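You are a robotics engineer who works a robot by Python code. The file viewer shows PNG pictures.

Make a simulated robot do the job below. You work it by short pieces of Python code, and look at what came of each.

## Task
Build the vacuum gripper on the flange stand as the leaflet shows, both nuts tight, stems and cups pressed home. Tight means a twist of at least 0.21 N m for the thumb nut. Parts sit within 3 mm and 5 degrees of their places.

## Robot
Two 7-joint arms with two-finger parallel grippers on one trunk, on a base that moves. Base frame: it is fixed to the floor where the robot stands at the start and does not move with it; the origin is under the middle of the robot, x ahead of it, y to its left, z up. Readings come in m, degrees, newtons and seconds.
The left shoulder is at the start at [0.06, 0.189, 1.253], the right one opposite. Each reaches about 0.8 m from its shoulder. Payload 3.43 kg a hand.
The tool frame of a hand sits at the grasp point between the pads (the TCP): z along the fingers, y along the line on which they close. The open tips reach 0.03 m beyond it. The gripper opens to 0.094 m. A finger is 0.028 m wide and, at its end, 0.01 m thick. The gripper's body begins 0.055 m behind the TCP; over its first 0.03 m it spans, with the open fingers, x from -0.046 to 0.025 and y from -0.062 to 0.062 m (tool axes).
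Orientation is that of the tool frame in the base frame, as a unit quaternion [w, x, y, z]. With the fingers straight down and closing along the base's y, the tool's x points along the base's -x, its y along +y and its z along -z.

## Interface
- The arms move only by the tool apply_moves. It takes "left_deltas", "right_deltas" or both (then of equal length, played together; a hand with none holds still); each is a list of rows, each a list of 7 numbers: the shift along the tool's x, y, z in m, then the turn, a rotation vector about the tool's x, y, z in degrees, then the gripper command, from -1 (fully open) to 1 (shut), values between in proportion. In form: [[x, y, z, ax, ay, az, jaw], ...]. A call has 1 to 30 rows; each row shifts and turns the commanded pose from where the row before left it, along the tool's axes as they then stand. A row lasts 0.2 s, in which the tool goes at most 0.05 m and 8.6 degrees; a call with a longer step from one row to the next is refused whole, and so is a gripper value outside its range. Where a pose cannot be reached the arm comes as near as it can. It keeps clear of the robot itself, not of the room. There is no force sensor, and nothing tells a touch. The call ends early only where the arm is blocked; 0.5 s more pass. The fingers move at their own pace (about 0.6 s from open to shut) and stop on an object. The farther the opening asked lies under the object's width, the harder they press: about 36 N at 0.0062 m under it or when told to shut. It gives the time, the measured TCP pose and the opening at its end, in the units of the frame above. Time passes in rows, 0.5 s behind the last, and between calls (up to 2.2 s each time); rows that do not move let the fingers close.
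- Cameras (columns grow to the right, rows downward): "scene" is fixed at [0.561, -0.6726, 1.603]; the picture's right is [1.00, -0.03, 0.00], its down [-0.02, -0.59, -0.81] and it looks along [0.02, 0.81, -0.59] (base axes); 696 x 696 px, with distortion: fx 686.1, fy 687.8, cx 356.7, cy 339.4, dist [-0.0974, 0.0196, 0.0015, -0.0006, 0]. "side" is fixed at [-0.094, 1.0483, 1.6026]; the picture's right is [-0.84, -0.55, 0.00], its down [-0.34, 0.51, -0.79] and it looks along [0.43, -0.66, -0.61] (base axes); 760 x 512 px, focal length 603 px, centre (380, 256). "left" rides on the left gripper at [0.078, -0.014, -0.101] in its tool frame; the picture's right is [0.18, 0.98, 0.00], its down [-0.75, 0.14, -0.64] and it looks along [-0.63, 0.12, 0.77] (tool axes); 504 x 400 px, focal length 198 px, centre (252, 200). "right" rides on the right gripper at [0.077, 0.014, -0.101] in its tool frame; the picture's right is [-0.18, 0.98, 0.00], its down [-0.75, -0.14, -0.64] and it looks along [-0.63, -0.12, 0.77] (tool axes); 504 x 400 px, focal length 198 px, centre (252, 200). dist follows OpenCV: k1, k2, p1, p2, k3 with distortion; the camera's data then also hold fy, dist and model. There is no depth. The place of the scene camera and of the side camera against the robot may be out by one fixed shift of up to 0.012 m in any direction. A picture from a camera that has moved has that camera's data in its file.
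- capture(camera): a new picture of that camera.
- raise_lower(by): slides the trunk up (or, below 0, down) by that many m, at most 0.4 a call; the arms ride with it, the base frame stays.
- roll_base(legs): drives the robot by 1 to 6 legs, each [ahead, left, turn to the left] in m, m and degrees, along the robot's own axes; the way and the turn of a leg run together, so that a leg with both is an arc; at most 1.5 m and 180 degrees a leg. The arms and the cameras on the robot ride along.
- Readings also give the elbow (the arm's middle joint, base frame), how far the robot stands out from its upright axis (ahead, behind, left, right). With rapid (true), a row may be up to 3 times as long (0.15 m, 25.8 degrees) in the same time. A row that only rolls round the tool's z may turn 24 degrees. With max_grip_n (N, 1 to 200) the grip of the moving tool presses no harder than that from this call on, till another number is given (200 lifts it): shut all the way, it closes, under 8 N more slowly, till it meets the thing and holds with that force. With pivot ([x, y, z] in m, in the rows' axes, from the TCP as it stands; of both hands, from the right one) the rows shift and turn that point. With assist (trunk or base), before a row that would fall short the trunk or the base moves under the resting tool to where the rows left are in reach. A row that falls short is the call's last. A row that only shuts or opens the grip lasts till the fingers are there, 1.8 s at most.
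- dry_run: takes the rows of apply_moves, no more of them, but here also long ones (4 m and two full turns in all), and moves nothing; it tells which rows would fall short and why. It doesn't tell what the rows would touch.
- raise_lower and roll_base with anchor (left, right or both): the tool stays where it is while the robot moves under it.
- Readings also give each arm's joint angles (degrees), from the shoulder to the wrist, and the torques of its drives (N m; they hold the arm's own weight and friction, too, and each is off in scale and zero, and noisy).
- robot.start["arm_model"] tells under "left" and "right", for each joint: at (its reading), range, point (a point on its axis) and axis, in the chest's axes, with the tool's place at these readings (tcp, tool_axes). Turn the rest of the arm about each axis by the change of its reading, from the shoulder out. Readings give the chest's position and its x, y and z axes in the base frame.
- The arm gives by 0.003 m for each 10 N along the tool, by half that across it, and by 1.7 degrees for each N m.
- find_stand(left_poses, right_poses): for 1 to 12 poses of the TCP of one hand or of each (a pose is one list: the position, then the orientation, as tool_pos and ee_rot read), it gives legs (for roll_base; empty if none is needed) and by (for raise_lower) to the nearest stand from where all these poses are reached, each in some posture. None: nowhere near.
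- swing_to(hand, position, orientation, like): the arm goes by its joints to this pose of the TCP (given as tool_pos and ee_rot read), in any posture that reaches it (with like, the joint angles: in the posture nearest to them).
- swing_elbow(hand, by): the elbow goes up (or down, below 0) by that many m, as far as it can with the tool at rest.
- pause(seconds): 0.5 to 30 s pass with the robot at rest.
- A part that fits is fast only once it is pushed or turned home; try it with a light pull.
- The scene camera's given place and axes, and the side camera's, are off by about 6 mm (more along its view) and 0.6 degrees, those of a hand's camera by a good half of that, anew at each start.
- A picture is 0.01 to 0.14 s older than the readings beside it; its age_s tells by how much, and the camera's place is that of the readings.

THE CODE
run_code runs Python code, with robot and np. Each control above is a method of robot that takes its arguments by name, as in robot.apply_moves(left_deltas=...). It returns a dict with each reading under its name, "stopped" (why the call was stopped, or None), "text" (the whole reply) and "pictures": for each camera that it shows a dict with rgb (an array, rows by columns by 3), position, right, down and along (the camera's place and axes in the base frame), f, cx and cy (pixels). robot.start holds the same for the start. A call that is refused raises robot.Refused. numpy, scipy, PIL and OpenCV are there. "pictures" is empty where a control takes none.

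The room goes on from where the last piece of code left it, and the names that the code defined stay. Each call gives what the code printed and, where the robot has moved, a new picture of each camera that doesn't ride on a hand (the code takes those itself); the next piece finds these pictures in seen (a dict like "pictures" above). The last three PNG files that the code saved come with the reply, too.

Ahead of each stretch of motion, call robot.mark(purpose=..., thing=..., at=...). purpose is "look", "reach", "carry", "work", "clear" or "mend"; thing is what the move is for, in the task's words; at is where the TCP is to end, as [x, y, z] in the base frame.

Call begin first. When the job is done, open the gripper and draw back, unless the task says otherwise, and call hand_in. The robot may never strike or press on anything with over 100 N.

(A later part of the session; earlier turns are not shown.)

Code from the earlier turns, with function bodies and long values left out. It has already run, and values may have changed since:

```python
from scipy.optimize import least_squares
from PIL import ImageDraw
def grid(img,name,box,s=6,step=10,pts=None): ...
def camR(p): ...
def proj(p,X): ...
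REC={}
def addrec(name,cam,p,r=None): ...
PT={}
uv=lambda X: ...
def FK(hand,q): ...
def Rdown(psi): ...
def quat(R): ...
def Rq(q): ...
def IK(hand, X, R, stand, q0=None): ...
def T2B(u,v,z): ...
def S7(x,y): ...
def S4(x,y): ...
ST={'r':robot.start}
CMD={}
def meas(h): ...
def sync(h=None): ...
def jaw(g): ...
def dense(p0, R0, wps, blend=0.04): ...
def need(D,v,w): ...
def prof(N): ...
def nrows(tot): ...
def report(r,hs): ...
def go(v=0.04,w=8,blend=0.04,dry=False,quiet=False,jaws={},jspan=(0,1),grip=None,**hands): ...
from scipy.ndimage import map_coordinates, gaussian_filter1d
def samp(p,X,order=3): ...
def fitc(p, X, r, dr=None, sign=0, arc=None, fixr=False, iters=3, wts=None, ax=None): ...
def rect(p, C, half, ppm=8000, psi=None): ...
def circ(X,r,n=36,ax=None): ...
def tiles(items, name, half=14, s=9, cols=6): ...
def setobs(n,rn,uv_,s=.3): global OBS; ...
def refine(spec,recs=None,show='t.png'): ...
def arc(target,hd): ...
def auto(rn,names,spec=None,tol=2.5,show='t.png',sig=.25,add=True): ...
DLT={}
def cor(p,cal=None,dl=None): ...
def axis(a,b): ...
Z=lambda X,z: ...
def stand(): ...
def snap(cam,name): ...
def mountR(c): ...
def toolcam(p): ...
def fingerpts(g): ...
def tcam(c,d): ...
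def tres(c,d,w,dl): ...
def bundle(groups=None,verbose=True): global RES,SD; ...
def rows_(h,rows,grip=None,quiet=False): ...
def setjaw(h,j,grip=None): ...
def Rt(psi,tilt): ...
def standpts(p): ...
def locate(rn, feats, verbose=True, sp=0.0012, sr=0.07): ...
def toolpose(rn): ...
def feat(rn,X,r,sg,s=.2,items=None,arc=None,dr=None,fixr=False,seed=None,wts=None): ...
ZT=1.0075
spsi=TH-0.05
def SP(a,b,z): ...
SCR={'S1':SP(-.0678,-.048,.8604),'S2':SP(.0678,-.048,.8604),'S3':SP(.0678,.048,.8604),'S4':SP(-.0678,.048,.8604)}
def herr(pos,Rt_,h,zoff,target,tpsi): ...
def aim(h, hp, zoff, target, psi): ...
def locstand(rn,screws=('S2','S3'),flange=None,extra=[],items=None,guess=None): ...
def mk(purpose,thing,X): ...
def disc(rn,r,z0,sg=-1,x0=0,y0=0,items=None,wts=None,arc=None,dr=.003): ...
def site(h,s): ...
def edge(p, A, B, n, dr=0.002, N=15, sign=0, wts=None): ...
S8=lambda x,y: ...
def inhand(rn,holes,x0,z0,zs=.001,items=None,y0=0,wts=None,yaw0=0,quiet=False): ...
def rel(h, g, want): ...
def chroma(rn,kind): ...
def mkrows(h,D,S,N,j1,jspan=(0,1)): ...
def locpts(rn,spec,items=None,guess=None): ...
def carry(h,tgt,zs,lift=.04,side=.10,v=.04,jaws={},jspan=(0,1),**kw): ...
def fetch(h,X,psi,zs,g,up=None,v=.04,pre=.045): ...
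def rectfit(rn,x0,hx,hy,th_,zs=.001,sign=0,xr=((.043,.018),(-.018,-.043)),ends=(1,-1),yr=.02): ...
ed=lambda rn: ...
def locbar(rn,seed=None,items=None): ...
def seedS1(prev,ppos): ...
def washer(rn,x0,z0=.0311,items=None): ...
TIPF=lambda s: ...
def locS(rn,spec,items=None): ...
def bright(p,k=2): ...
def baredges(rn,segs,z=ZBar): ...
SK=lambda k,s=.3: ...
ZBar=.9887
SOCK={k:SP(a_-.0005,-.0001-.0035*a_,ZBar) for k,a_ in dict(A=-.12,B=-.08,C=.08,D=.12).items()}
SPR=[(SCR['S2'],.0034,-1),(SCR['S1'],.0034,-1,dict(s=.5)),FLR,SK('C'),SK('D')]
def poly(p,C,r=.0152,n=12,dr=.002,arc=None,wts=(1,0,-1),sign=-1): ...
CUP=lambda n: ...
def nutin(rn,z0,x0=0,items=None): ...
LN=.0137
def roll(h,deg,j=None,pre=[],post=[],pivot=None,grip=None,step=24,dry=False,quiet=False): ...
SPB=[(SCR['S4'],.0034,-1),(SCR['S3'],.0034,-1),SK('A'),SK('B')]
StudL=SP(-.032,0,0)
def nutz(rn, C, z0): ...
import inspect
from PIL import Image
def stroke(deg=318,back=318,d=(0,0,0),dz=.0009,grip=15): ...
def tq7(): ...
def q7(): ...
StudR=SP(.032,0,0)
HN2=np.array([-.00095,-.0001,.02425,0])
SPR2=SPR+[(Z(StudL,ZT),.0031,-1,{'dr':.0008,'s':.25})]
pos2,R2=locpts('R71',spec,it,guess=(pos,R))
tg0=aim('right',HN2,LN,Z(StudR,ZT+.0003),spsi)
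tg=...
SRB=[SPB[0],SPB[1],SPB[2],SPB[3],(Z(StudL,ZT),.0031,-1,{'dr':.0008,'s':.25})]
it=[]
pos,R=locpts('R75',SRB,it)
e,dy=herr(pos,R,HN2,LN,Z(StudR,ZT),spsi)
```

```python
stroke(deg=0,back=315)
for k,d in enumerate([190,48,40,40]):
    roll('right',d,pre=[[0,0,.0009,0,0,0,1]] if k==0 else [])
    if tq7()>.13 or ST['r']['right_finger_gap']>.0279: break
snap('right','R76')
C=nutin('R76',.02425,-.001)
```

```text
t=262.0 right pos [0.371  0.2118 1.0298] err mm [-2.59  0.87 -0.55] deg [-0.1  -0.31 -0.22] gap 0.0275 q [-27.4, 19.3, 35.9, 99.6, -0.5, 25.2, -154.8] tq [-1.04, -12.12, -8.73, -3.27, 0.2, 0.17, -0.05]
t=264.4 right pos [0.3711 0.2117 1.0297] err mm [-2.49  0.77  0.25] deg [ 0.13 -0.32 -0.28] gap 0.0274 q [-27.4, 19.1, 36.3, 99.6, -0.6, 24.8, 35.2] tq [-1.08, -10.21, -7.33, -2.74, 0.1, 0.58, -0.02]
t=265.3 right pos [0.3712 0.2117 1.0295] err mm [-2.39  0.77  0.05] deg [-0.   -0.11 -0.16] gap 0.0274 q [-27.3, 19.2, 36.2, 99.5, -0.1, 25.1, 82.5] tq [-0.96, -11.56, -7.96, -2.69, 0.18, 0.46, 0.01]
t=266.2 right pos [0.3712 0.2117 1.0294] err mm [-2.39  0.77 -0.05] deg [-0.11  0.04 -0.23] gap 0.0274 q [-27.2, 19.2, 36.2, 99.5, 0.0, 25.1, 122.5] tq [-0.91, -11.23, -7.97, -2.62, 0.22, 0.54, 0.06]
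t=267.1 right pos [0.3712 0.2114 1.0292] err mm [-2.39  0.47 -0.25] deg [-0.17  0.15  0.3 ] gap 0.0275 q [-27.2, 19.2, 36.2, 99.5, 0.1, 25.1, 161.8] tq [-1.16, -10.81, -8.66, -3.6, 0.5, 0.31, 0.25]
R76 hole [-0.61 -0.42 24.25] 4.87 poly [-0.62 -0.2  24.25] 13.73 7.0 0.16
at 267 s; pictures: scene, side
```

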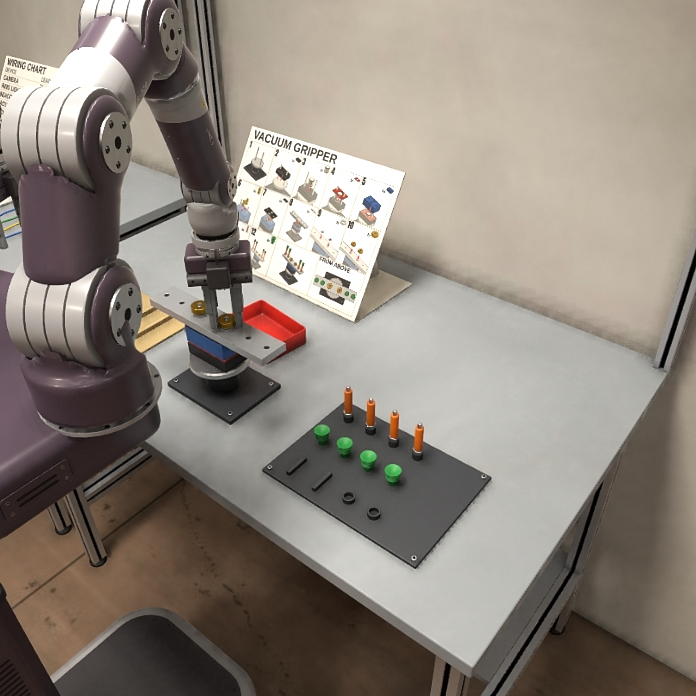

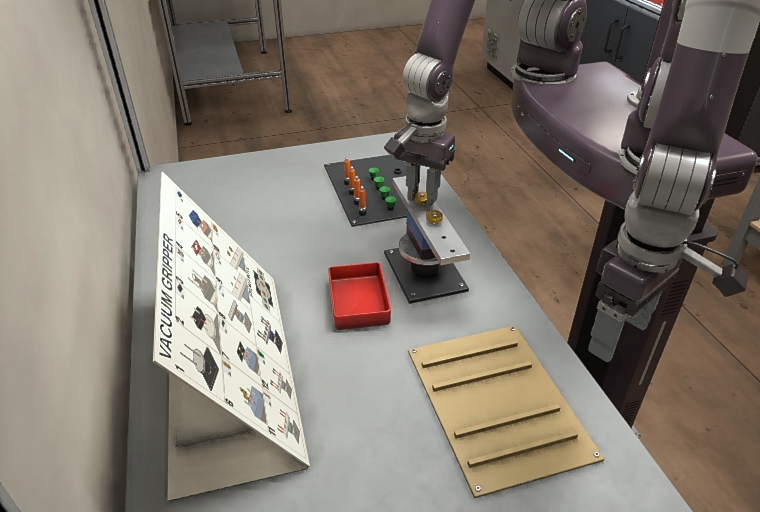

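```python
stroke(deg=0,back=91,grip=200)
for k,d in enumerate([10,8,8,8]):
    roll('right',d)
    if tq7()>.38 or ST['r']['right_finger_gap']>.0279: break
snap('right','R77')
C=nutin('R77',.02425,-.001)
```

```text
t=269.4 right pos [0.3715 0.2118 1.0295] err mm [-2.09  0.87  0.05] deg [-0.11 -0.12 -0.03] gap 0.0272 q [-27.3, 19.4, 36.1, 99.4, -0.3, 25.1, 71.6] tq [-1.17, -12.39, -9.24, -4.09, 0.27, -0.22, -0.08]
t=270.0 right pos [0.3715 0.2117 1.0294] err mm [-2.09  0.77 -0.05] deg [-0.24 -0.22  0.56] gap 0.0272 q [-27.3, 19.3, 36.1, 99.4, -0.3, 25.1, 81.0] tq [-0.78, -12.07, -8.61, -3.62, 0.56, -0.17, 0.34]
t=270.6 right pos [0.3715 0.2117 1.0294] err mm [-2.09  0.77 -0.05] deg [-0.14 -0.22  0.52] gap 0.027 q [-27.3, 19.5, 36.1, 99.2, -0.4, 25.3, 89.1] tq [-1.0, -11.14, -8.68, -4.0, 0.78, -0.08, 0.41]
R77 hole [-2.35 -0.58 24.25] 4.52 poly [-2.54 -0.32 24.25] 14.29 9.2 0.11
at 271 s; pictures: scene, side
```

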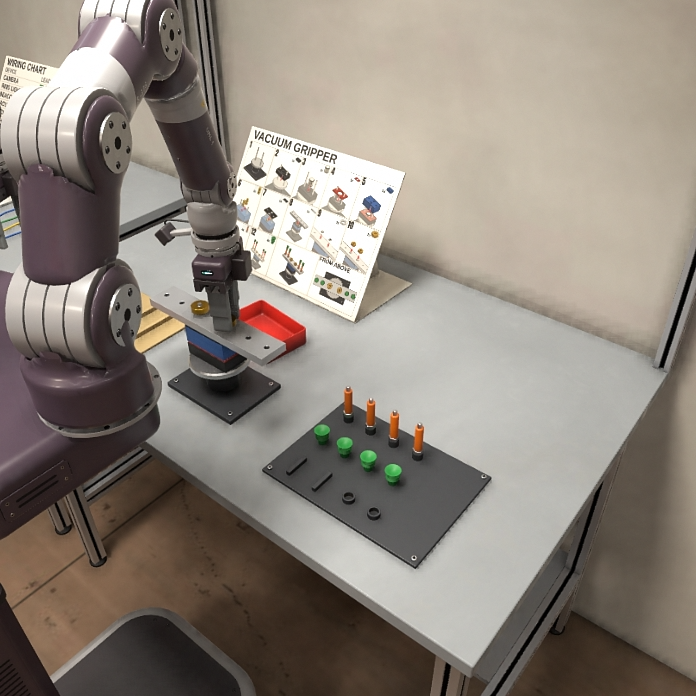

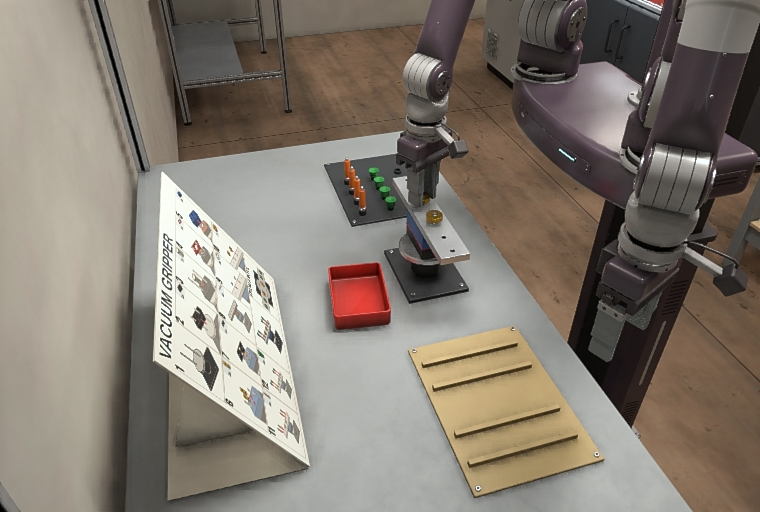

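```python
it=[]
SRC=[(SCR['S1'],.0034,-1),SPB[2],SPB[3],(Z(StudL,ZT),.0031,-1,{'dr':.0008,'s':.25})]
pos,R=locpts('R77',SRC,it)
e,dy=herr(pos,R,HN2,0,Z(StudR,ZT),spsi)
nutz('R77',StudR,ZT-.0035); nutz('R77',StudL,ZT-.0035)
tiles(it,'a.png',half=14,s=7)
Image.fromarray(REC['R77']['rgb']).resize((1008,800),Image.BICUBIC).save('b.png')
print(np.degrees(np.arctan2(R[1,0],R[0,0]))-spsi)
```

```text
R77 res px [0.   0.02] d [0.14 2.04 1.03] [-0.01 -0.    0.  ] sd [0.42 1.06 1.85]
true-cmd uvz mm [-1.74  0.32 -2.31]
part off: u,v,z mm [ 0.15  0.53 -4.61] yaw 28.51 tilt (u,v) deg [ 0.13 -0.13]
R77 nut top - stud tip mm [-1.95 -5.19] phase 11.7
R77 nut top - stud tip mm [-3.76 -3.7 ] phase -11.9
208.51288548367876
at 271 s; pictures: a.png, b.png
```

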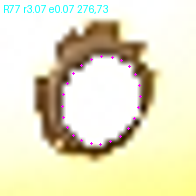

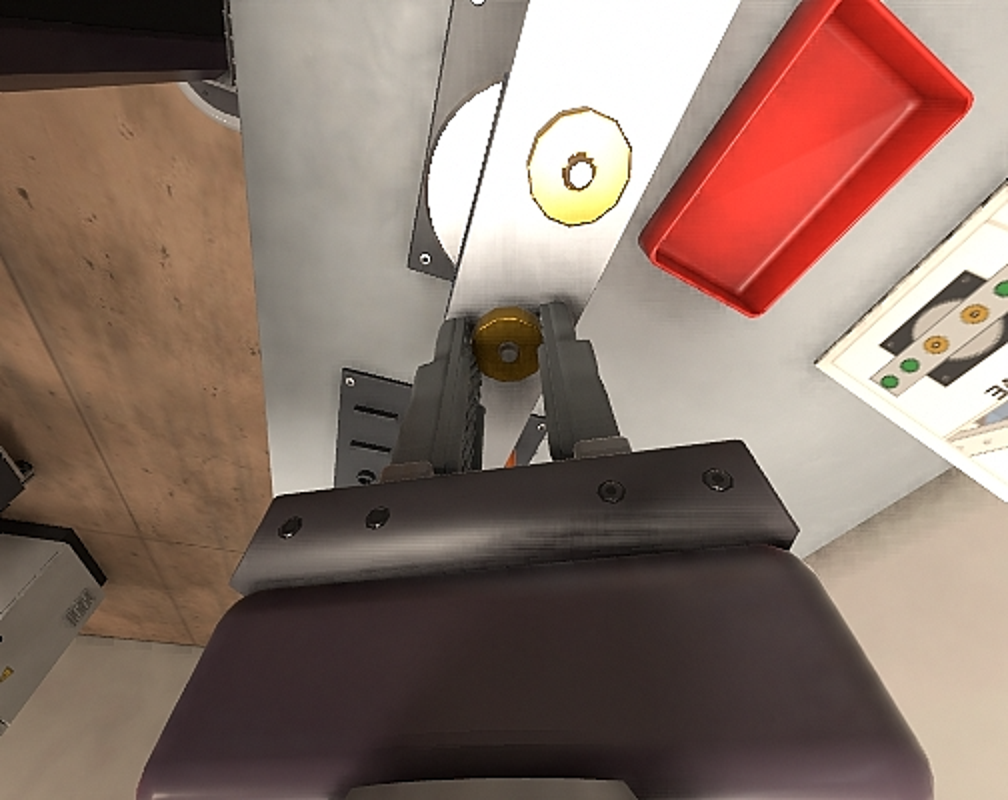

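```python
p,R=CMD['right']
mk('clear','second thumb nut',p+[0,0,.025])
rows_('right',[[0,0,0,0,0,0,jaw(.042)]])
q=p+StudL-StudR; R2=Rdown(spsi-70)
mk('reach','first thumb nut',q)
go(right=[(p+[0,0,.026],Rdown(spsi-138)),(q+[0,0,.026],Rdown(spsi-80)),(q+[0,0,.004],R2)],v=.02,w=8,blend=.012)
snap('right','R78'); it=[]
SLD=[(SCR['S1'],.0034,-1),(SCR['S2'],.0034,-1),(Z(StudL,ZT),.0031,-1,{'dr':.0008,'s':.25}),SPR[3]]
pos,R=locpts('R78',SLD,it)
e,dy=herr(pos,R,HN2,0,Z(StudL,ZT-.0037),spsi)
C=nutin('R78',pos[2]-ZT+.0037,-.001,it)
tiles(it,'a.png',half=14,s=7)
Image.fromarray(REC['R78']['rgb']).resize((1008,800),Image.BICUBIC).save('b.png')
```

```text
t=271.1 right pos [0.371  0.2117 1.0294] err mm [-2.59  0.77 -0.05] deg [ 0.09 -0.24 -0.05] gap 0.042 q [-27.3, 19.3, 36.2, 99.4, -0.3, 25.1, 89.8] tq [-0.93, -11.68, -9.04, -3.89, 0.14, 0.08, 0.01]
t=274.2 right pos [0.3216 0.2524 1.0321] err mm [-2.63  0.72 -1.35] deg [-0.28 -0.2   0.01] gap 0.042 q [-35.8, 24.3, 32.8, 92.9, -0.2, 30.2, 16.1] tq [-0.88, -13.0, -9.16, -3.92, 0.16, -0.04, 0.01]
R78 res px [ 0.02  0.11 -0.07  0.08  0.11 -0.07 -0.12 -0.17] d [-3.64  0.5  -0.66] [-0.05 -0.03 -0.  ] sd [0.27 0.25 0.34]
true-cmd uvz mm [-0.22 -0.95 -0.56]
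part off: u,v,z mm [ 0.62 -0.15  4.84] yaw -70.18 tilt (u,v) deg [ 0.28 -0.06]
R78 hole [-1.21  0.48 29.09] 4.67 poly [-1.25  0.42 29.09] 13.9 -8.4 0.11
at 274 s; pictures: scene, side, a.png, b.png
```

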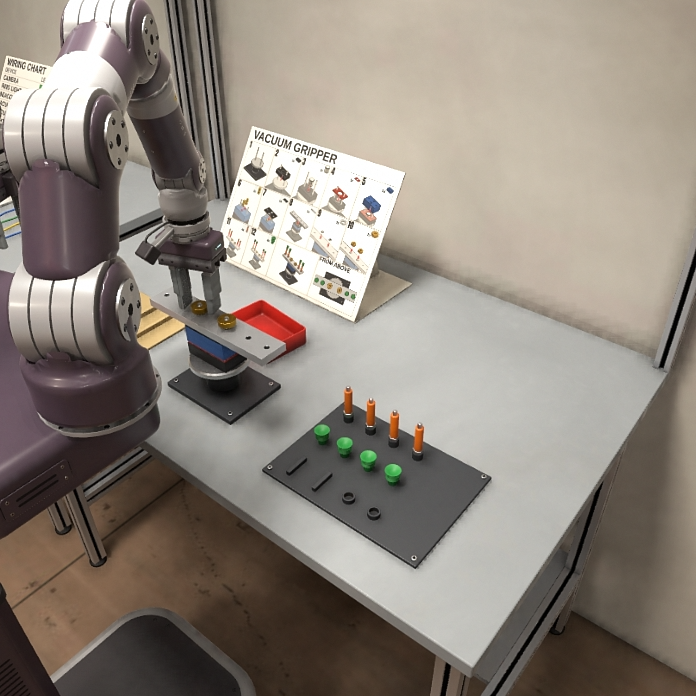

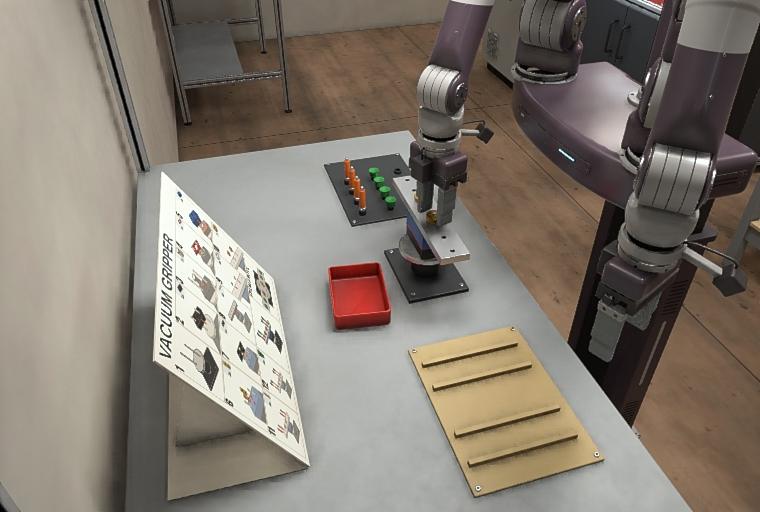

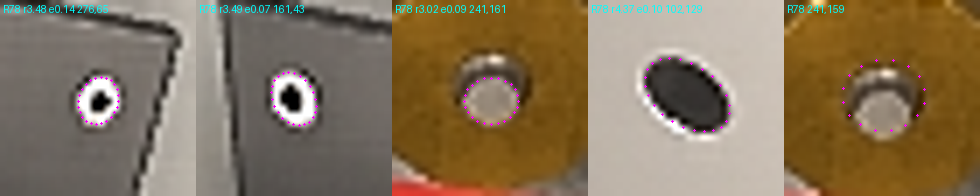

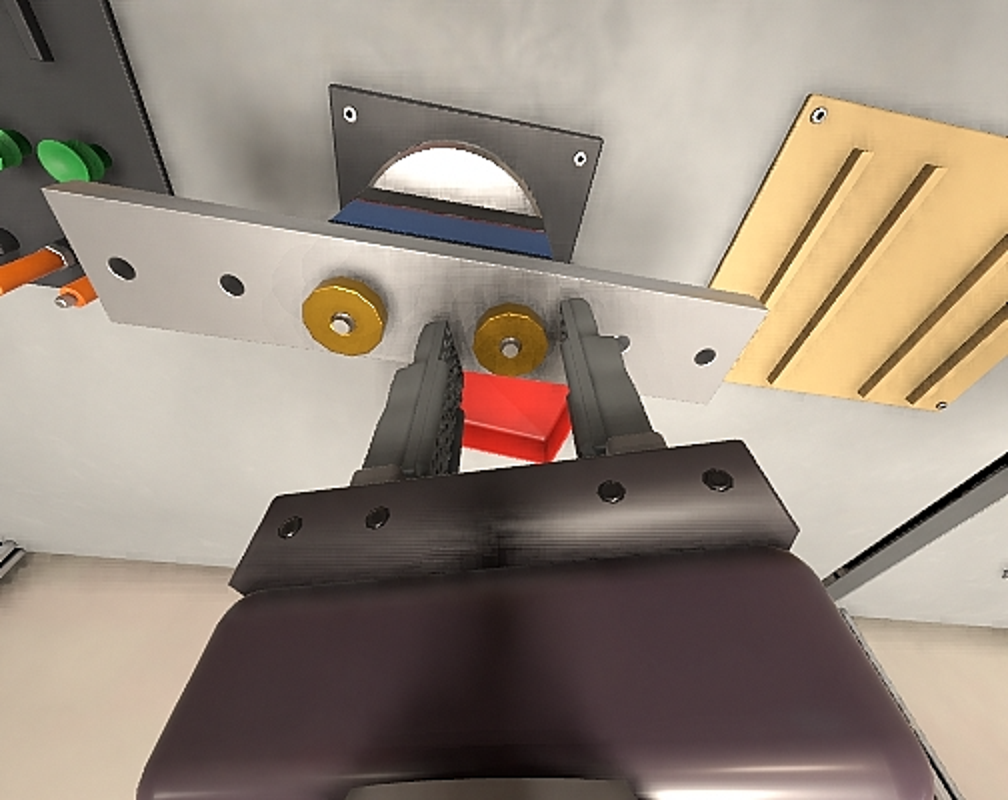

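```python
CMD['right']=(pos,CMD['right'][1])
tg=aim('right',HN2,0,Z(StudL,ZT-.0037),spsi-70)
go(right=[tg],v=.004,quiet=True)
mk('work','first thumb nut',tg[0])
rows_('right',[[0,0,0,0,0,0,1]],grip=200)
for k,d in enumerate([9,7,7,7,7]):
    roll('right',d)
    if tq7()>.37 or ST['r']['right_finger_gap']>.0279: break
snap('right','R79')
pos,R=locpts('R79',SLD)
nutz('R79',StudR,ZT-.0035); nutz('R79',StudL,ZT-.0035)
```

```text
t=275.8 right pos [0.3217 0.2526 1.0272] err mm [-1.45  1.1  -0.85] deg [-0.09 -0.07 -0.15] gap 0.0269 q [-35.9, 25.0, 33.1, 92.5, -0.3, 29.4, 16.3] tq [-1.66, -13.11, -9.9, -4.75, 0.24, -0.39, 0.1]
t=276.4 right pos [0.3218 0.2526 1.0272] err mm [-1.35  1.1  -0.85] deg [-0.1  -0.06  0.8 ] gap 0.0269 q [-35.9, 25.0, 33.1, 92.4, -0.3, 29.4, 24.4] tq [-1.12, -12.92, -10.26, -5.17, 0.63, -0.18, 0.38]
R79 res px [-0.06  0.07  0.01  0.12  0.22 -0.12 -0.26 -0.11] d [-1.12  0.2   0.29] [-0.06 -0.03 -0.02] sd [0.27 0.25 0.36]
true-cmd uvz mm [-0.23  0.22 -0.61]
R79 nut top - stud tip mm [-3.59 -3.73] phase 12.4
R79 nut top - stud tip mm [-4.05 -3.71] phase 9.8
at 276 s; pictures: scene, side
```

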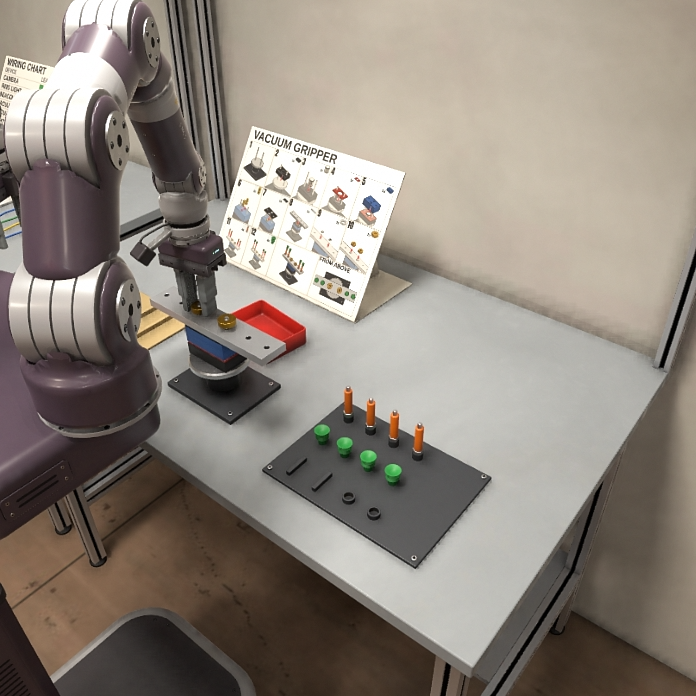

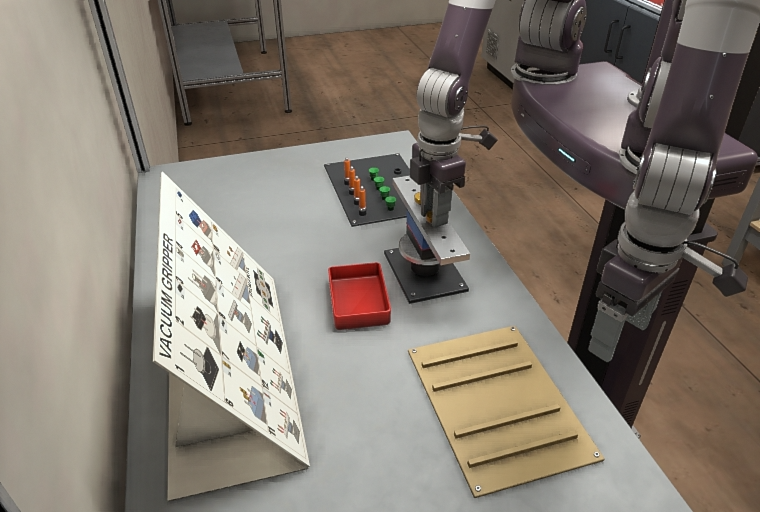

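```python
print([ (k,REC[k]['cam']) for k in REC if not k.startswith(('R','L'))])
snap('scene','S20'); snap('side','D20')
grid(REC['S20'],'a.png',(300,375,440,495),s=8)
grid(REC['S20'],'b.png',(215,215,375,320),s=7)
for k in ['st1','st2','st3','st4','c1','c2','c3','c4']: print(k,PT[k],uv(PT[k]))
print({k:uv(SOCK[k]) for k in SOCK})
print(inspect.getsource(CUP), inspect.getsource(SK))
```

```text
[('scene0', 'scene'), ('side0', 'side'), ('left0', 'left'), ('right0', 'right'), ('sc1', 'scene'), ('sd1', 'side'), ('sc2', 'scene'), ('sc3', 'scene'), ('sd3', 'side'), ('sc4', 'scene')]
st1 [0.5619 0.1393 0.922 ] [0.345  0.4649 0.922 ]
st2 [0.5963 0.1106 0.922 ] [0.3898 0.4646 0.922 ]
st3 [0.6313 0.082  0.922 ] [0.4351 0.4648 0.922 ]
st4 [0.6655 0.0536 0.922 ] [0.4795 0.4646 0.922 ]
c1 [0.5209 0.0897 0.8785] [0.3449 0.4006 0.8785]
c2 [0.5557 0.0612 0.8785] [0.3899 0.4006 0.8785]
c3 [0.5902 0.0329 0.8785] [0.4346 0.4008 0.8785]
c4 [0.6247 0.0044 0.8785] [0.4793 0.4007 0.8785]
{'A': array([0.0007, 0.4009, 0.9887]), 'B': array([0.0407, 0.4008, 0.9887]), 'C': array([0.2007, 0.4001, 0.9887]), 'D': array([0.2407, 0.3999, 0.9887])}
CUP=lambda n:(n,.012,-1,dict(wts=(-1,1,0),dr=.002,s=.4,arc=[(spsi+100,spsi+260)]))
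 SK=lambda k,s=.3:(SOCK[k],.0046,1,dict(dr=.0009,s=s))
at 276 s; pictures: a.png, b.png
```

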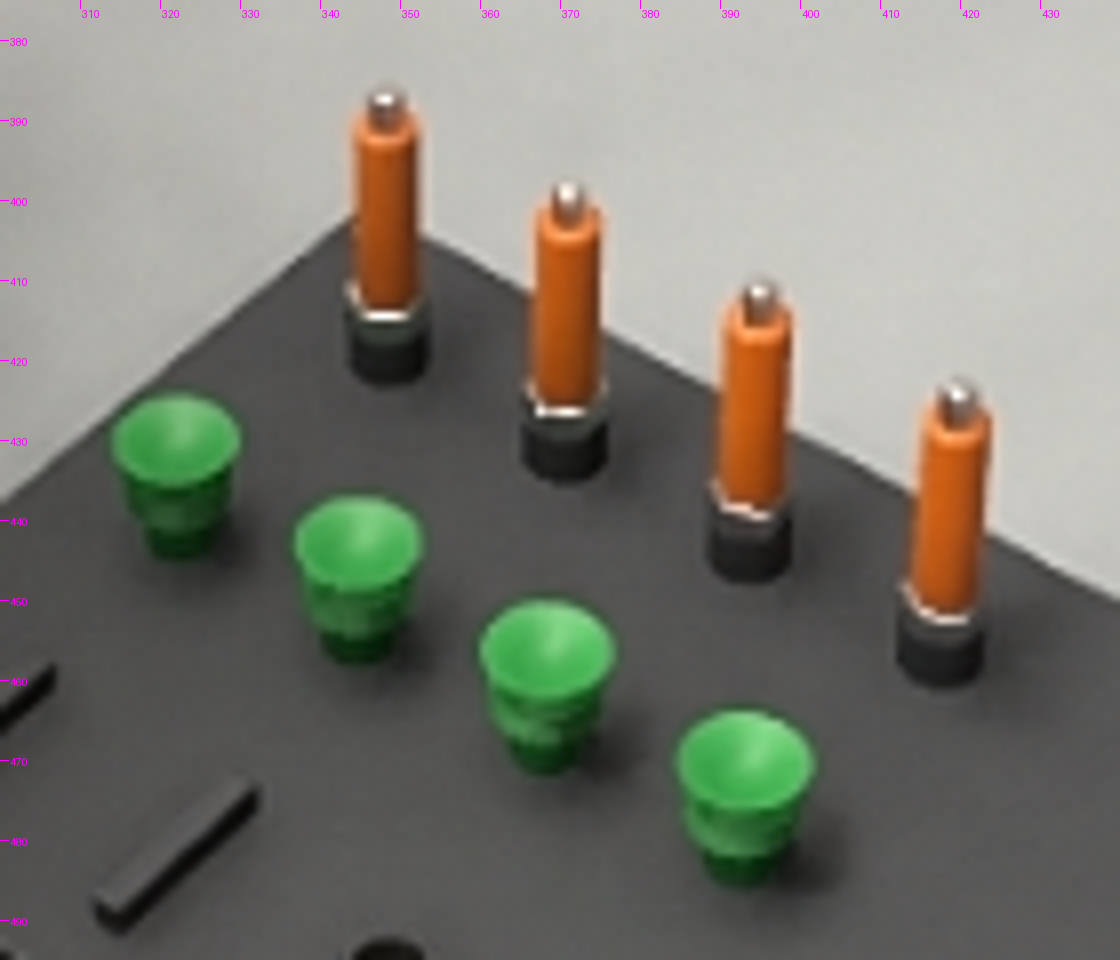

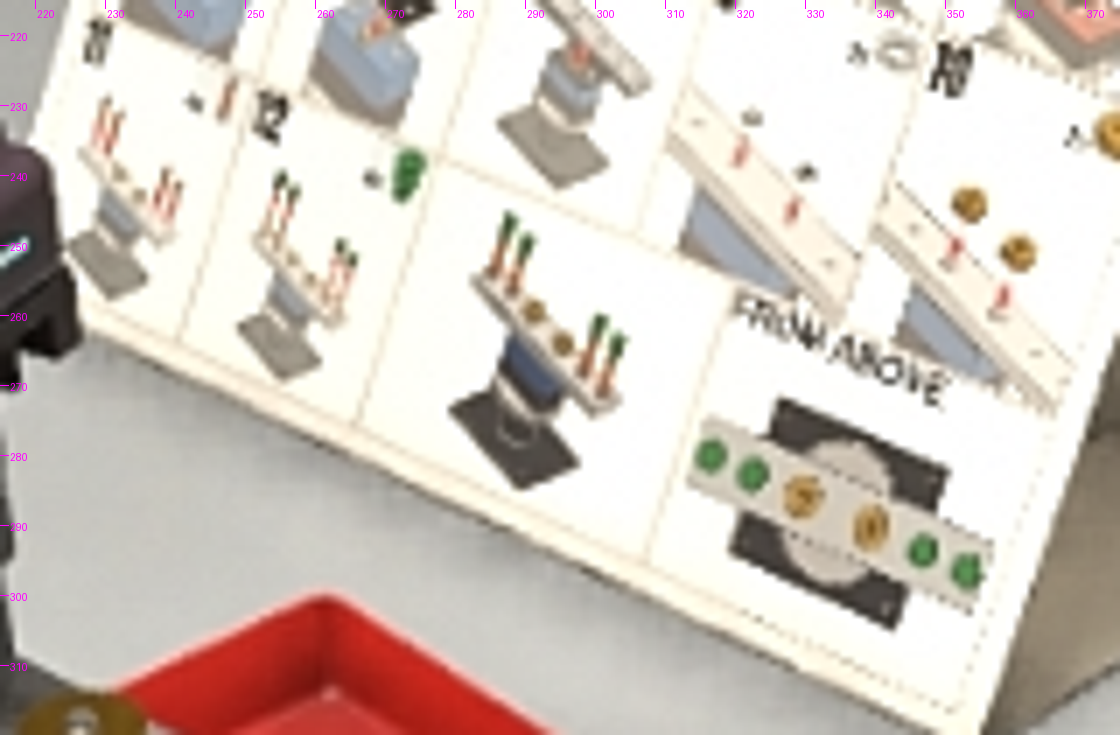

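```python
c=[]
for k,p in REC.items():
    if p['cam'] not in('left','right') or not k[-1].isdigit(): continue
    q=cor(p)
    for n in ['st1','st2','st3','st4','c1','c4']:
        X=Z(PT[n],.89 if n[0]=='s' else .868); d=X-q['position']
        if d@q['along']<.03: continue
        u_=proj(q,X)
        if 10<u_[0]<494 and 10<u_[1]<230:
            L=np.linalg.norm(proj(q,X+[0,0,.01])-u_)
            c.append((round(L,1),k,n,np.round(u_),round(np.linalg.norm(d),3),k in DLT))
c.sort(key=lambda a:-a[0])
for a in c[:30]: print(a)
```

```text
(np.float64(15.8), 'R52', 'st2', array([ 60., 155.]), np.float64(0.169), True)
(np.float64(15.7), 'R51', 'st2', array([ 53., 154.]), np.float64(0.173), True)
(np.float64(13.1), 'R25', 'st4', array([ 69., 175.]), np.float64(0.196), False)
(np.float64(13.1), 'R52', 'st1', array([ 92., 209.]), np.float64(0.19), True)
(np.float64(13.0), 'R26', 'st4', array([ 70., 174.]), np.float64(0.194), True)
(np.float64(13.0), 'R51', 'st1', array([ 87., 208.]), np.float64(0.195), True)
(np.float64(10.9), 'R25', 'st3', array([108., 217.]), np.float64(0.212), False)
(np.float64(10.9), 'R26', 'st3', array([110., 217.]), np.float64(0.21), True)
(np.float64(10.8), 'R31', 'st4', array([112., 217.]), np.float64(0.211), True)
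(np.float64(8.9), 'R24', 'st4', array([101., 151.]), np.float64(0.22), True)
(np.float64(8.6), 'R39', 'c4', array([266., 214.]), np.float64(0.17), True)
(np.float64(8.6), 'R59', 'st1', array([485.,  94.]), np.float64(0.366), True)
(np.float64(8.5), 'R38', 'c4', array([266., 214.]), np.float64(0.17), True)
(np.float64(8.5), 'R52', 'c1', array([187., 197.]), np.float64(0.176), True)
(np.float64(8.3), 'R37', 'c4', array([265., 210.]), np.float64(0.172), True)
(np.float64(8.3), 'R51', 'c1', array([181., 195.]), np.float64(0.18), True)
(np.float64(8.0), 'R78', 'st2', array([ 15., 135.]), np.float64(0.405), True)
(np.float64(7.9), 'R2', 'st4', array([487.,  88.]), np.float64(0.402), True)
(np.float64(7.9), 'R12', 'c4', array([310., 215.]), np.float64(0.201), False)
(np.float64(7.9), 'R24', 'st3', array([131., 191.]), np.float64(0.235), True)
(np.float64(7.8), 'R13', 'c4', array([311., 214.]), np.float64(0.202), True)
(np.float64(7.7), 'L2', 'st4', array([48., 22.]), np.float64(0.358), True)
(np.float64(7.7), 'R35', 'st4', array([199., 210.]), np.float64(0.199), False)
(np.float64(7.7), 'R36', 'st4', array([199., 210.]), np.float64(0.2), True)
(np.float64(7.6), 'R25', 'c4', array([161., 146.]), np.float64(0.173), False)
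(np.float64(7.5), 'R26', 'c4', array([164., 145.]), np.float64(0.171), True)
(np.float64(7.5), 'R31', 'c4', array([187., 191.]), np.float64(0.191), True)
(np.float64(7.4), 'R24', 'st2', array([154., 221.]), np.float64(0.257), True)
(np.float64(7.3), 'R78', 'c1', array([41., 81.]), np.float64(0.37), True)
(np.float64(7.2), 'R2', 'st3', array([482., 120.]), np.float64(0.424), True)
at 276 s; pictures: none, as the robot has not moved
```

```python
def elev(q,C,z0,z1,hw=.016,res=.0001,lab='',up=np.array([0,0,1.]),ticks=True):
    # picture unwarped onto the plane through the axis at C (direction up) that faces the camera
    C=np.array(C,float); d=C+up*((z0+z1)/2-C@up)-q['position']; d-=up*(d@up); d/=np.linalg.norm(d); e=np.cross(d,up)
    s=np.arange(-hw,hw,res); z=np.arange(z1,z0,-res); C0=C-up*(C@up)
    X=C0+s[None,:,None]*e+z[:,None,None]*up
    im=Image.fromarray(np.clip(samp(q,X),0,255).astype(np.uint8)); dr=ImageDraw.Draw(im)
    if ticks:
        for zz in np.arange(np.ceil(z0/.005)*.005,z1,.005):
            y=(z1-zz)/res; dr.line([(0,y),(10,y)],fill=(255,0,255)); dr.text((12,y-5),f'{zz*1000:.0f}',fill=(255,0,255))
        for ss in np.arange(-.015,.0151,.005):
            x=(ss+hw)/res; dr.line([(x,0),(x,12)],fill=(0,255,255))
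        for y in range(0,im.height,12): dr.point([(hw/res,y),(hw/res,y+1)],fill=(0,255,255))
        dr.text((40,14),lab,fill=(0,255,255))
    return im
def hcat(ims,name):
    W=sum(i.width for i in ims);H=max(i.height for i in ims);o=Image.new('RGB',(W,H));x=0
    for i in ims: o.paste(i,(x,0)); x+=i.width
    o.save(name)
hcat([elev(cor(REC[k]),PT[n],.84,.935,lab=k+n) for k,n in [('R52','st2'),('R26','st4'),('R76','st1'),('R24','st4')]],'a.png')
hcat([elev(cor(REC[k]),PT[n],.84,.895,lab=k+n) for k,n in [('R52','c1'),('R26','c4'),('R78','c1'),('R24','c4')]],'b.png')
for k,n in [('R52','st2'),('R26','st4'),('R76','st1'),('R24','st4'),('R52','c1'),('R26','c4'),('R78','c1'),('R24','c4')]:
    d=Z(PT[n],.88)-cor(REC[k])['position']; print(k,n,'depression',round(np.degrees(np.arctan2(-d[2],np.linalg.norm(d[:2]))),1))
```

```text
R52 st2 depression 42.1
R26 st4 depression 41.0
R76 st1 depression 46.1
R24 st4 depression 47.6
R52 c1 depression 44.5
R26 c4 depression 54.4
R78 c1 depression 45.4
R24 c4 depression 60.3
at 276 s; pictures: a.png, b.png
```

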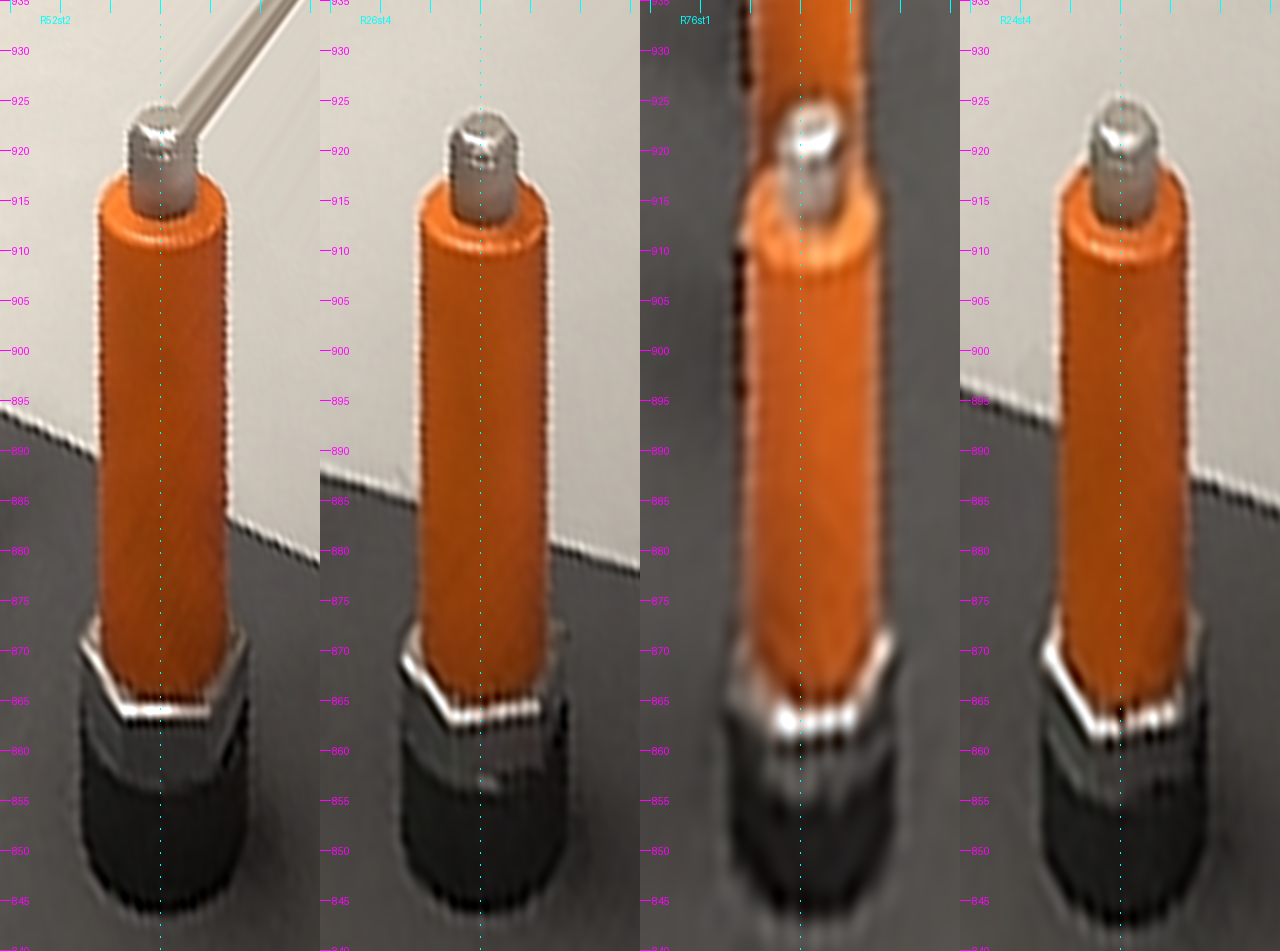

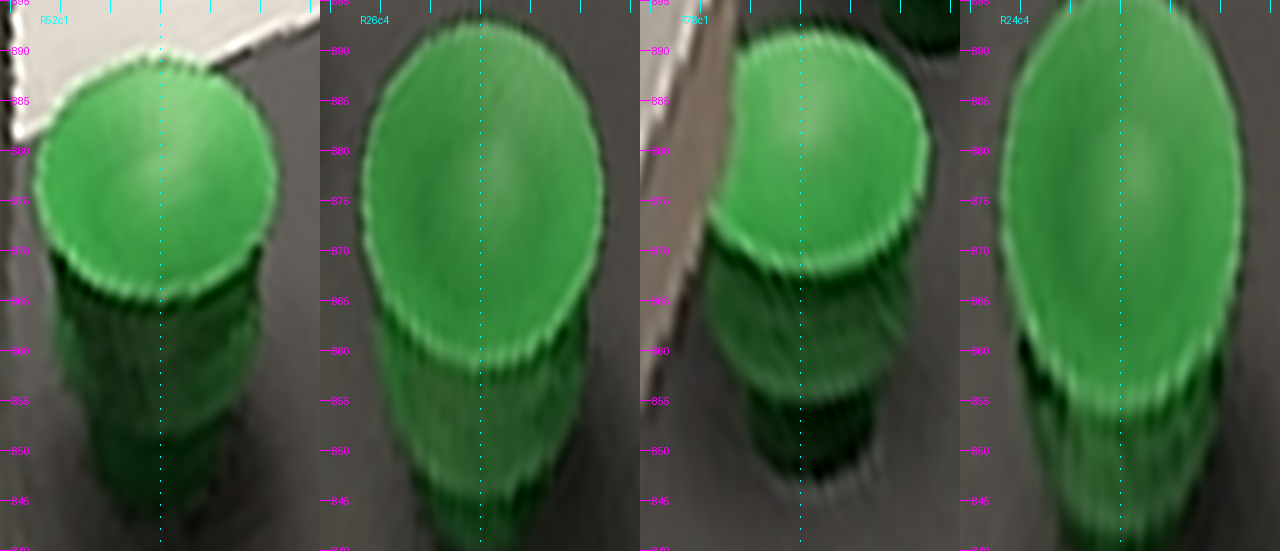

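```python
obs=[];it=[]
names=['R63','R64','R70','R71','R72','R74','R75','R76','R78','R79']
DLT.setdefault('R64',DLT['R63'].copy()); DLT.setdefault('R76',DLT['R75'].copy())
def seed(rn,ref):
    pos,R=toolpose(ref); t=toolcam(REC[rn]); q=cor(REC[rn],dl=0)
    DLT[rn]=np.r_[camR(q).T@(pos+q_R(rn)@t['position']-q['position']),0,0,0]
def q_R(rn): return REC[rn]['Rt']
seed('R64','R63'); seed('R76','R75')
vis={'R63':['S3','S4','A','B'],'R64':['S3','S4','A','B'],'R70':['S2','S1','TL','C','D'],'R71':['S2','S1','TL','C','D'],'R72':['S2','S1','TL','C','D'],
 'R74':['S3','S4','TL','B'],'R75':['S3','S4','TL','B'],'R76':['S3','S4','TL','B'],'R78':['S1','S2','TL','TR','A','C','D'],'R79':['S1','S2','TL','TR','A','C','D']}
for rn in names:
    for n in vis[rn]:
        if n in SCR: X,r,sg,kw=SCR[n],.0034,-1,dict(dr=.002)
        elif n in SOCK: X,r,sg,kw=SOCK[n],.0046,1,dict(dr=.0011)
        else: X,r,sg,kw=Z(StudL if n=='TL' else StudR,ZT),.0031,-1,dict(dr=.0008)
        c=proj(cor(REC[rn]),X)
        if 8<c[0]<496 and 8<c[1]<240:
            f=feat(rn,X,r,sg,items=it,**kw); obs.append((rn,n,X,f[1]))
tiles(it,'a.png',half=12,s=5,cols=10)
def barX(n,b): 
    a={'A':-.12,'B':-.08,'C':.08,'D':.12}[n]; return SP(a*(1+b[4])+b[0],b[1]+a*b[2],ZBar+b[3])
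def F(x):
    b=x[:5]; D={rn:x[5+6*i:11+6*i] for i,rn in enumerate(names)}; r=[]
    for rn,n,X,c in obs: r+=list((proj(cor(REC[rn],dl=D[rn]),barX(n,b) if n in SOCK else X)-c)/.15)
    for rn in names: r+=list(D[rn][:3]/.003)+list(D[rn][3:]/np.radians(.07))
    return np.r_[r,b[4]/.002]
s=least_squares(F,np.r_[np.zeros(5),np.concatenate([DLT[rn] for rn in names])],x_scale=.001,loss='soft_l1',f_scale=2)
b=s.x[:5];print('bar',np.round(b*1000,2),'sd',np.round(np.sqrt(np.diag(np.linalg.inv(s.jac.T@s.jac)))[:5]*1000,2),'rms px',np.sqrt(np.mean(s.fun[:2*len(obs)]**2))*.15)
for k in 'ABCD': print(k,np.round(uv(barX(k,b)-SOCK[k])*1000,2))
print([(o[0],o[1],np.round(s.fun[2*i:2*i+2]*.15,2).tolist()) for i,o in enumerate(obs) if np.abs(s.fun[2*i:2*i+2]).max()>1.6])
```

```text
bar [-0.8   0.01 -5.73  0.39 -2.93] sd [0.05 0.05 0.56 0.11 0.72] rms px 0.06535186596876008
A [0.05 0.37 0.39]
B [-0.07  0.28  0.39]
C [-0.54 -0.07  0.39]
D [-0.65 -0.16  0.39]
[]
at 276 s; pictures: a.png
```

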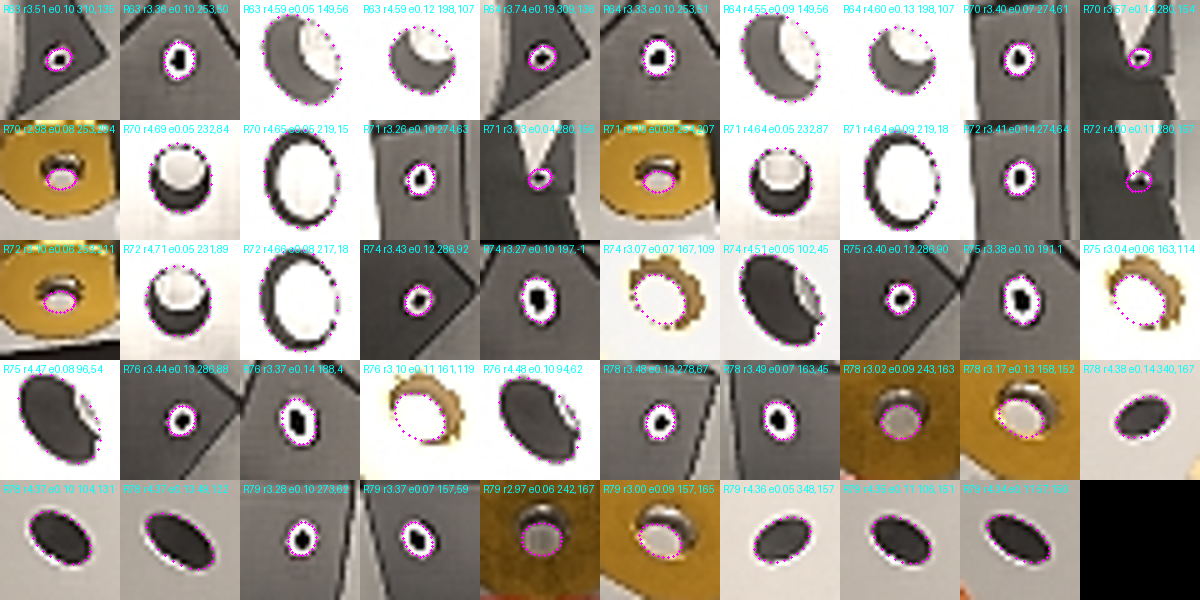

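```python
SOCK0=dict(SOCK)
for k in 'ABCD': SOCK[k]=barX(k,b)
ZB2=ZBar+b[3]
p,R=CMD['right']; CMD['right']=(toolpose('R79')[0],R); p,R=CMD['right']
mk('clear','first thumb nut',p+[0,0,.04])
rows_('right',[[0,0,0,0,0,0,jaw(.040)]])
site('right','mat'); p,R=CMD['right']
G=Z(PT['st1'],.908); R2=Rdown(spsi)
mk('reach','first stem',G)
d=G-p; d[2]=0
go(right=[(p+[0,0,.04],Rdown(spsi-70)),(Z(p+d*.8,1.068),Rdown(spsi-15)),(Z(G,.99),R2),(Z(G,.928),R2)],v=.04,w=8,blend=.025,jaws={'right':jaw(.034)},jspan=(.3,.7))
snap('right','R80'); it=[]
Image.fromarray(REC['R80']['rgb']).resize((1008,800),Image.BICUBIC).save('b.png')
print({k:uv(PT[k]) for k in PT if k[0]=='M'})
```

```text
t=276.9 right pos [0.3212 0.252  1.0278] err mm [-1.91  0.18  0.36] deg [-0.14 -0.22 -0.28] gap 0.0399 q [-35.9, 25.1, 33.0, 92.4, -0.2, 29.6, 25.3] tq [-0.34, -13.04, -9.05, -3.85, 0.16, -0.05, 0.01]
t=280.1 right pos [0.5631 0.1386 0.9299] err mm [ 1.2 -0.7  1.9] deg [-0.07  0.15 -0.23] gap 0.0336 q [5.3, 38.2, 38.0, 85.8, -0.1, 17.9, -95.1] tq [-0.7, -13.78, -8.56, -3.18, 0.07, -0.06, 0.0]
{'M1': array([0.3194, 0.3095, 0.856 ]), 'M2': array([0.5804, 0.3094, 0.856 ]), 'M3': array([0.5803, 0.4908, 0.856 ]), 'M4': array([0.3192, 0.491 , 0.856 ])}
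at 280 s; pictures: scene, side, b.png
```

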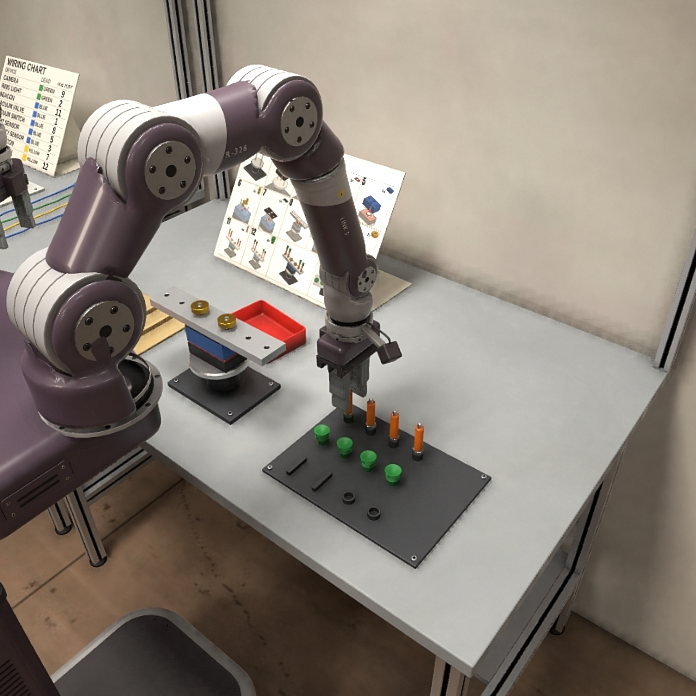

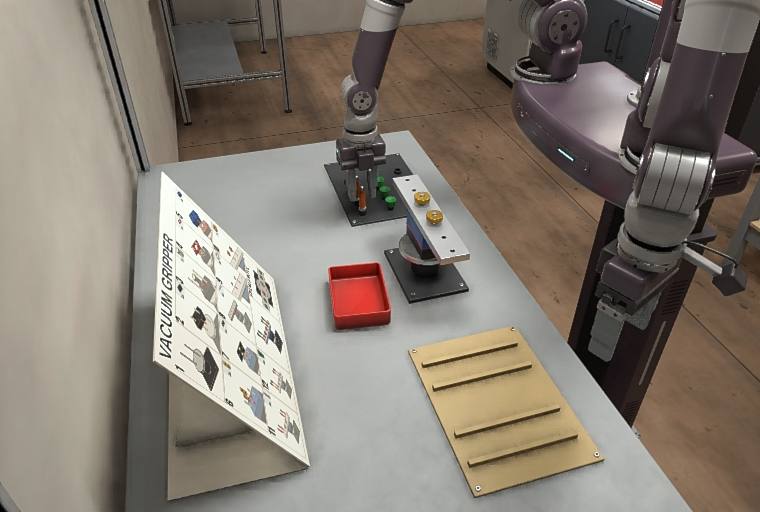

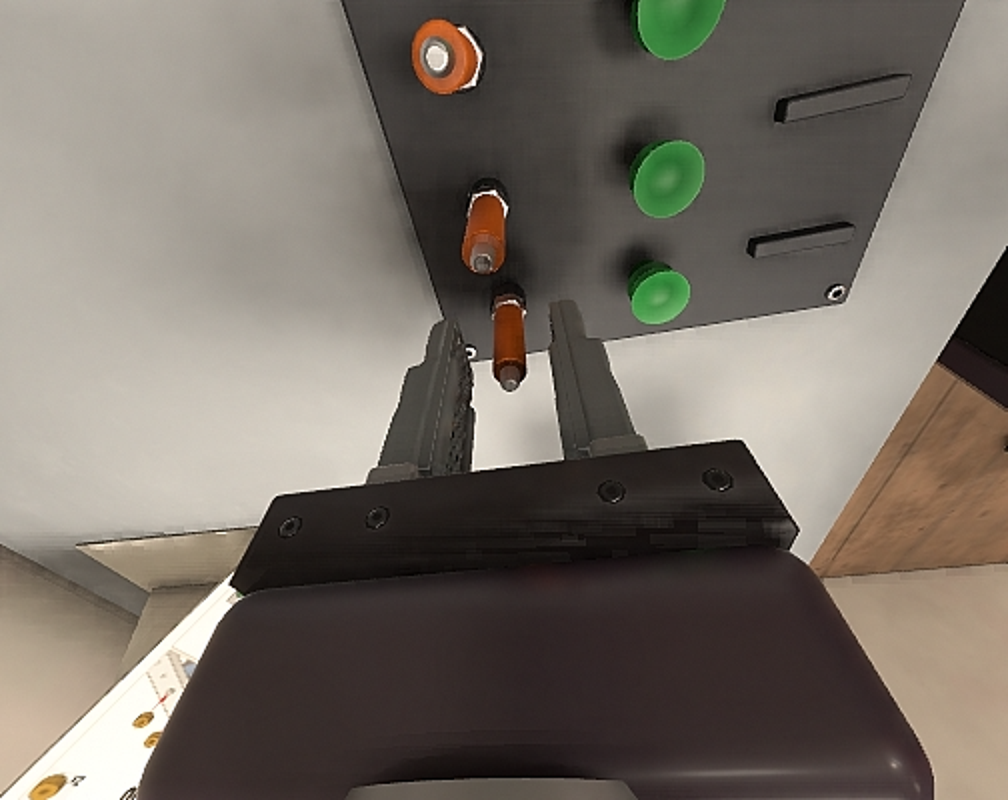

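```python
it=[]
SM1=[('M1',.0035,-1),CUP('c1'),CUP('c2')]
pos,R=locpts('R80',SM1,it)
tiles(it,'a.png',half=24,s=6)
RS=.0064
def orange(p,X):
    I=samp(p,X,order=1)+6; return (I[...,0]-I[...,2])/(I[...,0]+I[...,2]+I[...,1])*300
def stemedges(p,C,ax,s0,s1,ring=True,dr=.0022,n=14):
    # outline points (px) of the orange body: top centre C, unit axis ax pointing down the stem; sides between s0 and s1 below the top, and the top's far arc
    out=[];rs=np.linspace(RS-dr,RS+dr,61)
    d=C-p['position']; d-=ax*(d@ax); d/=np.linalg.norm(d); e=np.cross(d,ax)
    for s_ in np.linspace(s0,s1,n):
        for sg in(-1,1):
            X=C+ax*s_+sg*rs[:,None]*e; G=-gaussian_filter1d(orange(p,X),3,order=1,mode='nearest'); i=G.argmax()
            if 2<i<58: out.append(('s',sg,proj(p,X[i])))
    if ring:
        for a in np.radians([-75,-65,-55,55,65,75]):
            X=C+rs[:,None]*(np.cos(a)*d+np.sin(a)*e); G=-gaussian_filter1d(orange(p,X),3,order=1,mode='nearest'); i=G.argmax()
            if 2<i<58: out.append(('r',0,proj(p,X[i])))
    return out
p=cor(REC['R80'])
hcat([elev(p,PT[n],.835,.945,lab=n) for n in ['st1','st2']],'b.png')
X,rr,e=fitc(p,Z(PT['st3'],.915),.0064,dr=.0015,sign=-1,wts=(1,0,-1),arc=[(spsi+20,spsi+160)],fixr=True); print('st3 top',uv(X),rr,e)
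X,rr,e=fitc(p,Z(PT['st3'],.9165),.0035,dr=.001,sign=1,wts=(1,0,-1)); print('st3 barb',uv(X),rr,e)
X,rr,e=fitc(p,Z(PT['st3'],.9225),.002,dr=.0008,sign=-1); print('st3 tip',uv(X),rr,e)
grid(REC['R80'],'c.png',(195,0,275,205),s=5)
```

```text
R80 res px [ 0.12 -0.04 -0.17 -0.26 -0.29  0.32] d [-2.94 -0.74 -1.45] [ 0.01  0.03 -0.02] sd [0.43 0.37 0.66]
true-cmd uvz mm [4.15 0.64 2.  ]
st3 top [0.4353 0.4659 0.915 ] 0.0064 0.0025468412571290344
st3 barb [0.4355 0.4664 0.9165] 0.0037975310547077494 0.11652532861018802
st3 tip [0.4354 0.4657 0.9225] 0.002251580995732185 0.10745297383905678
at 280 s; pictures: a.png, b.png, c.png
```

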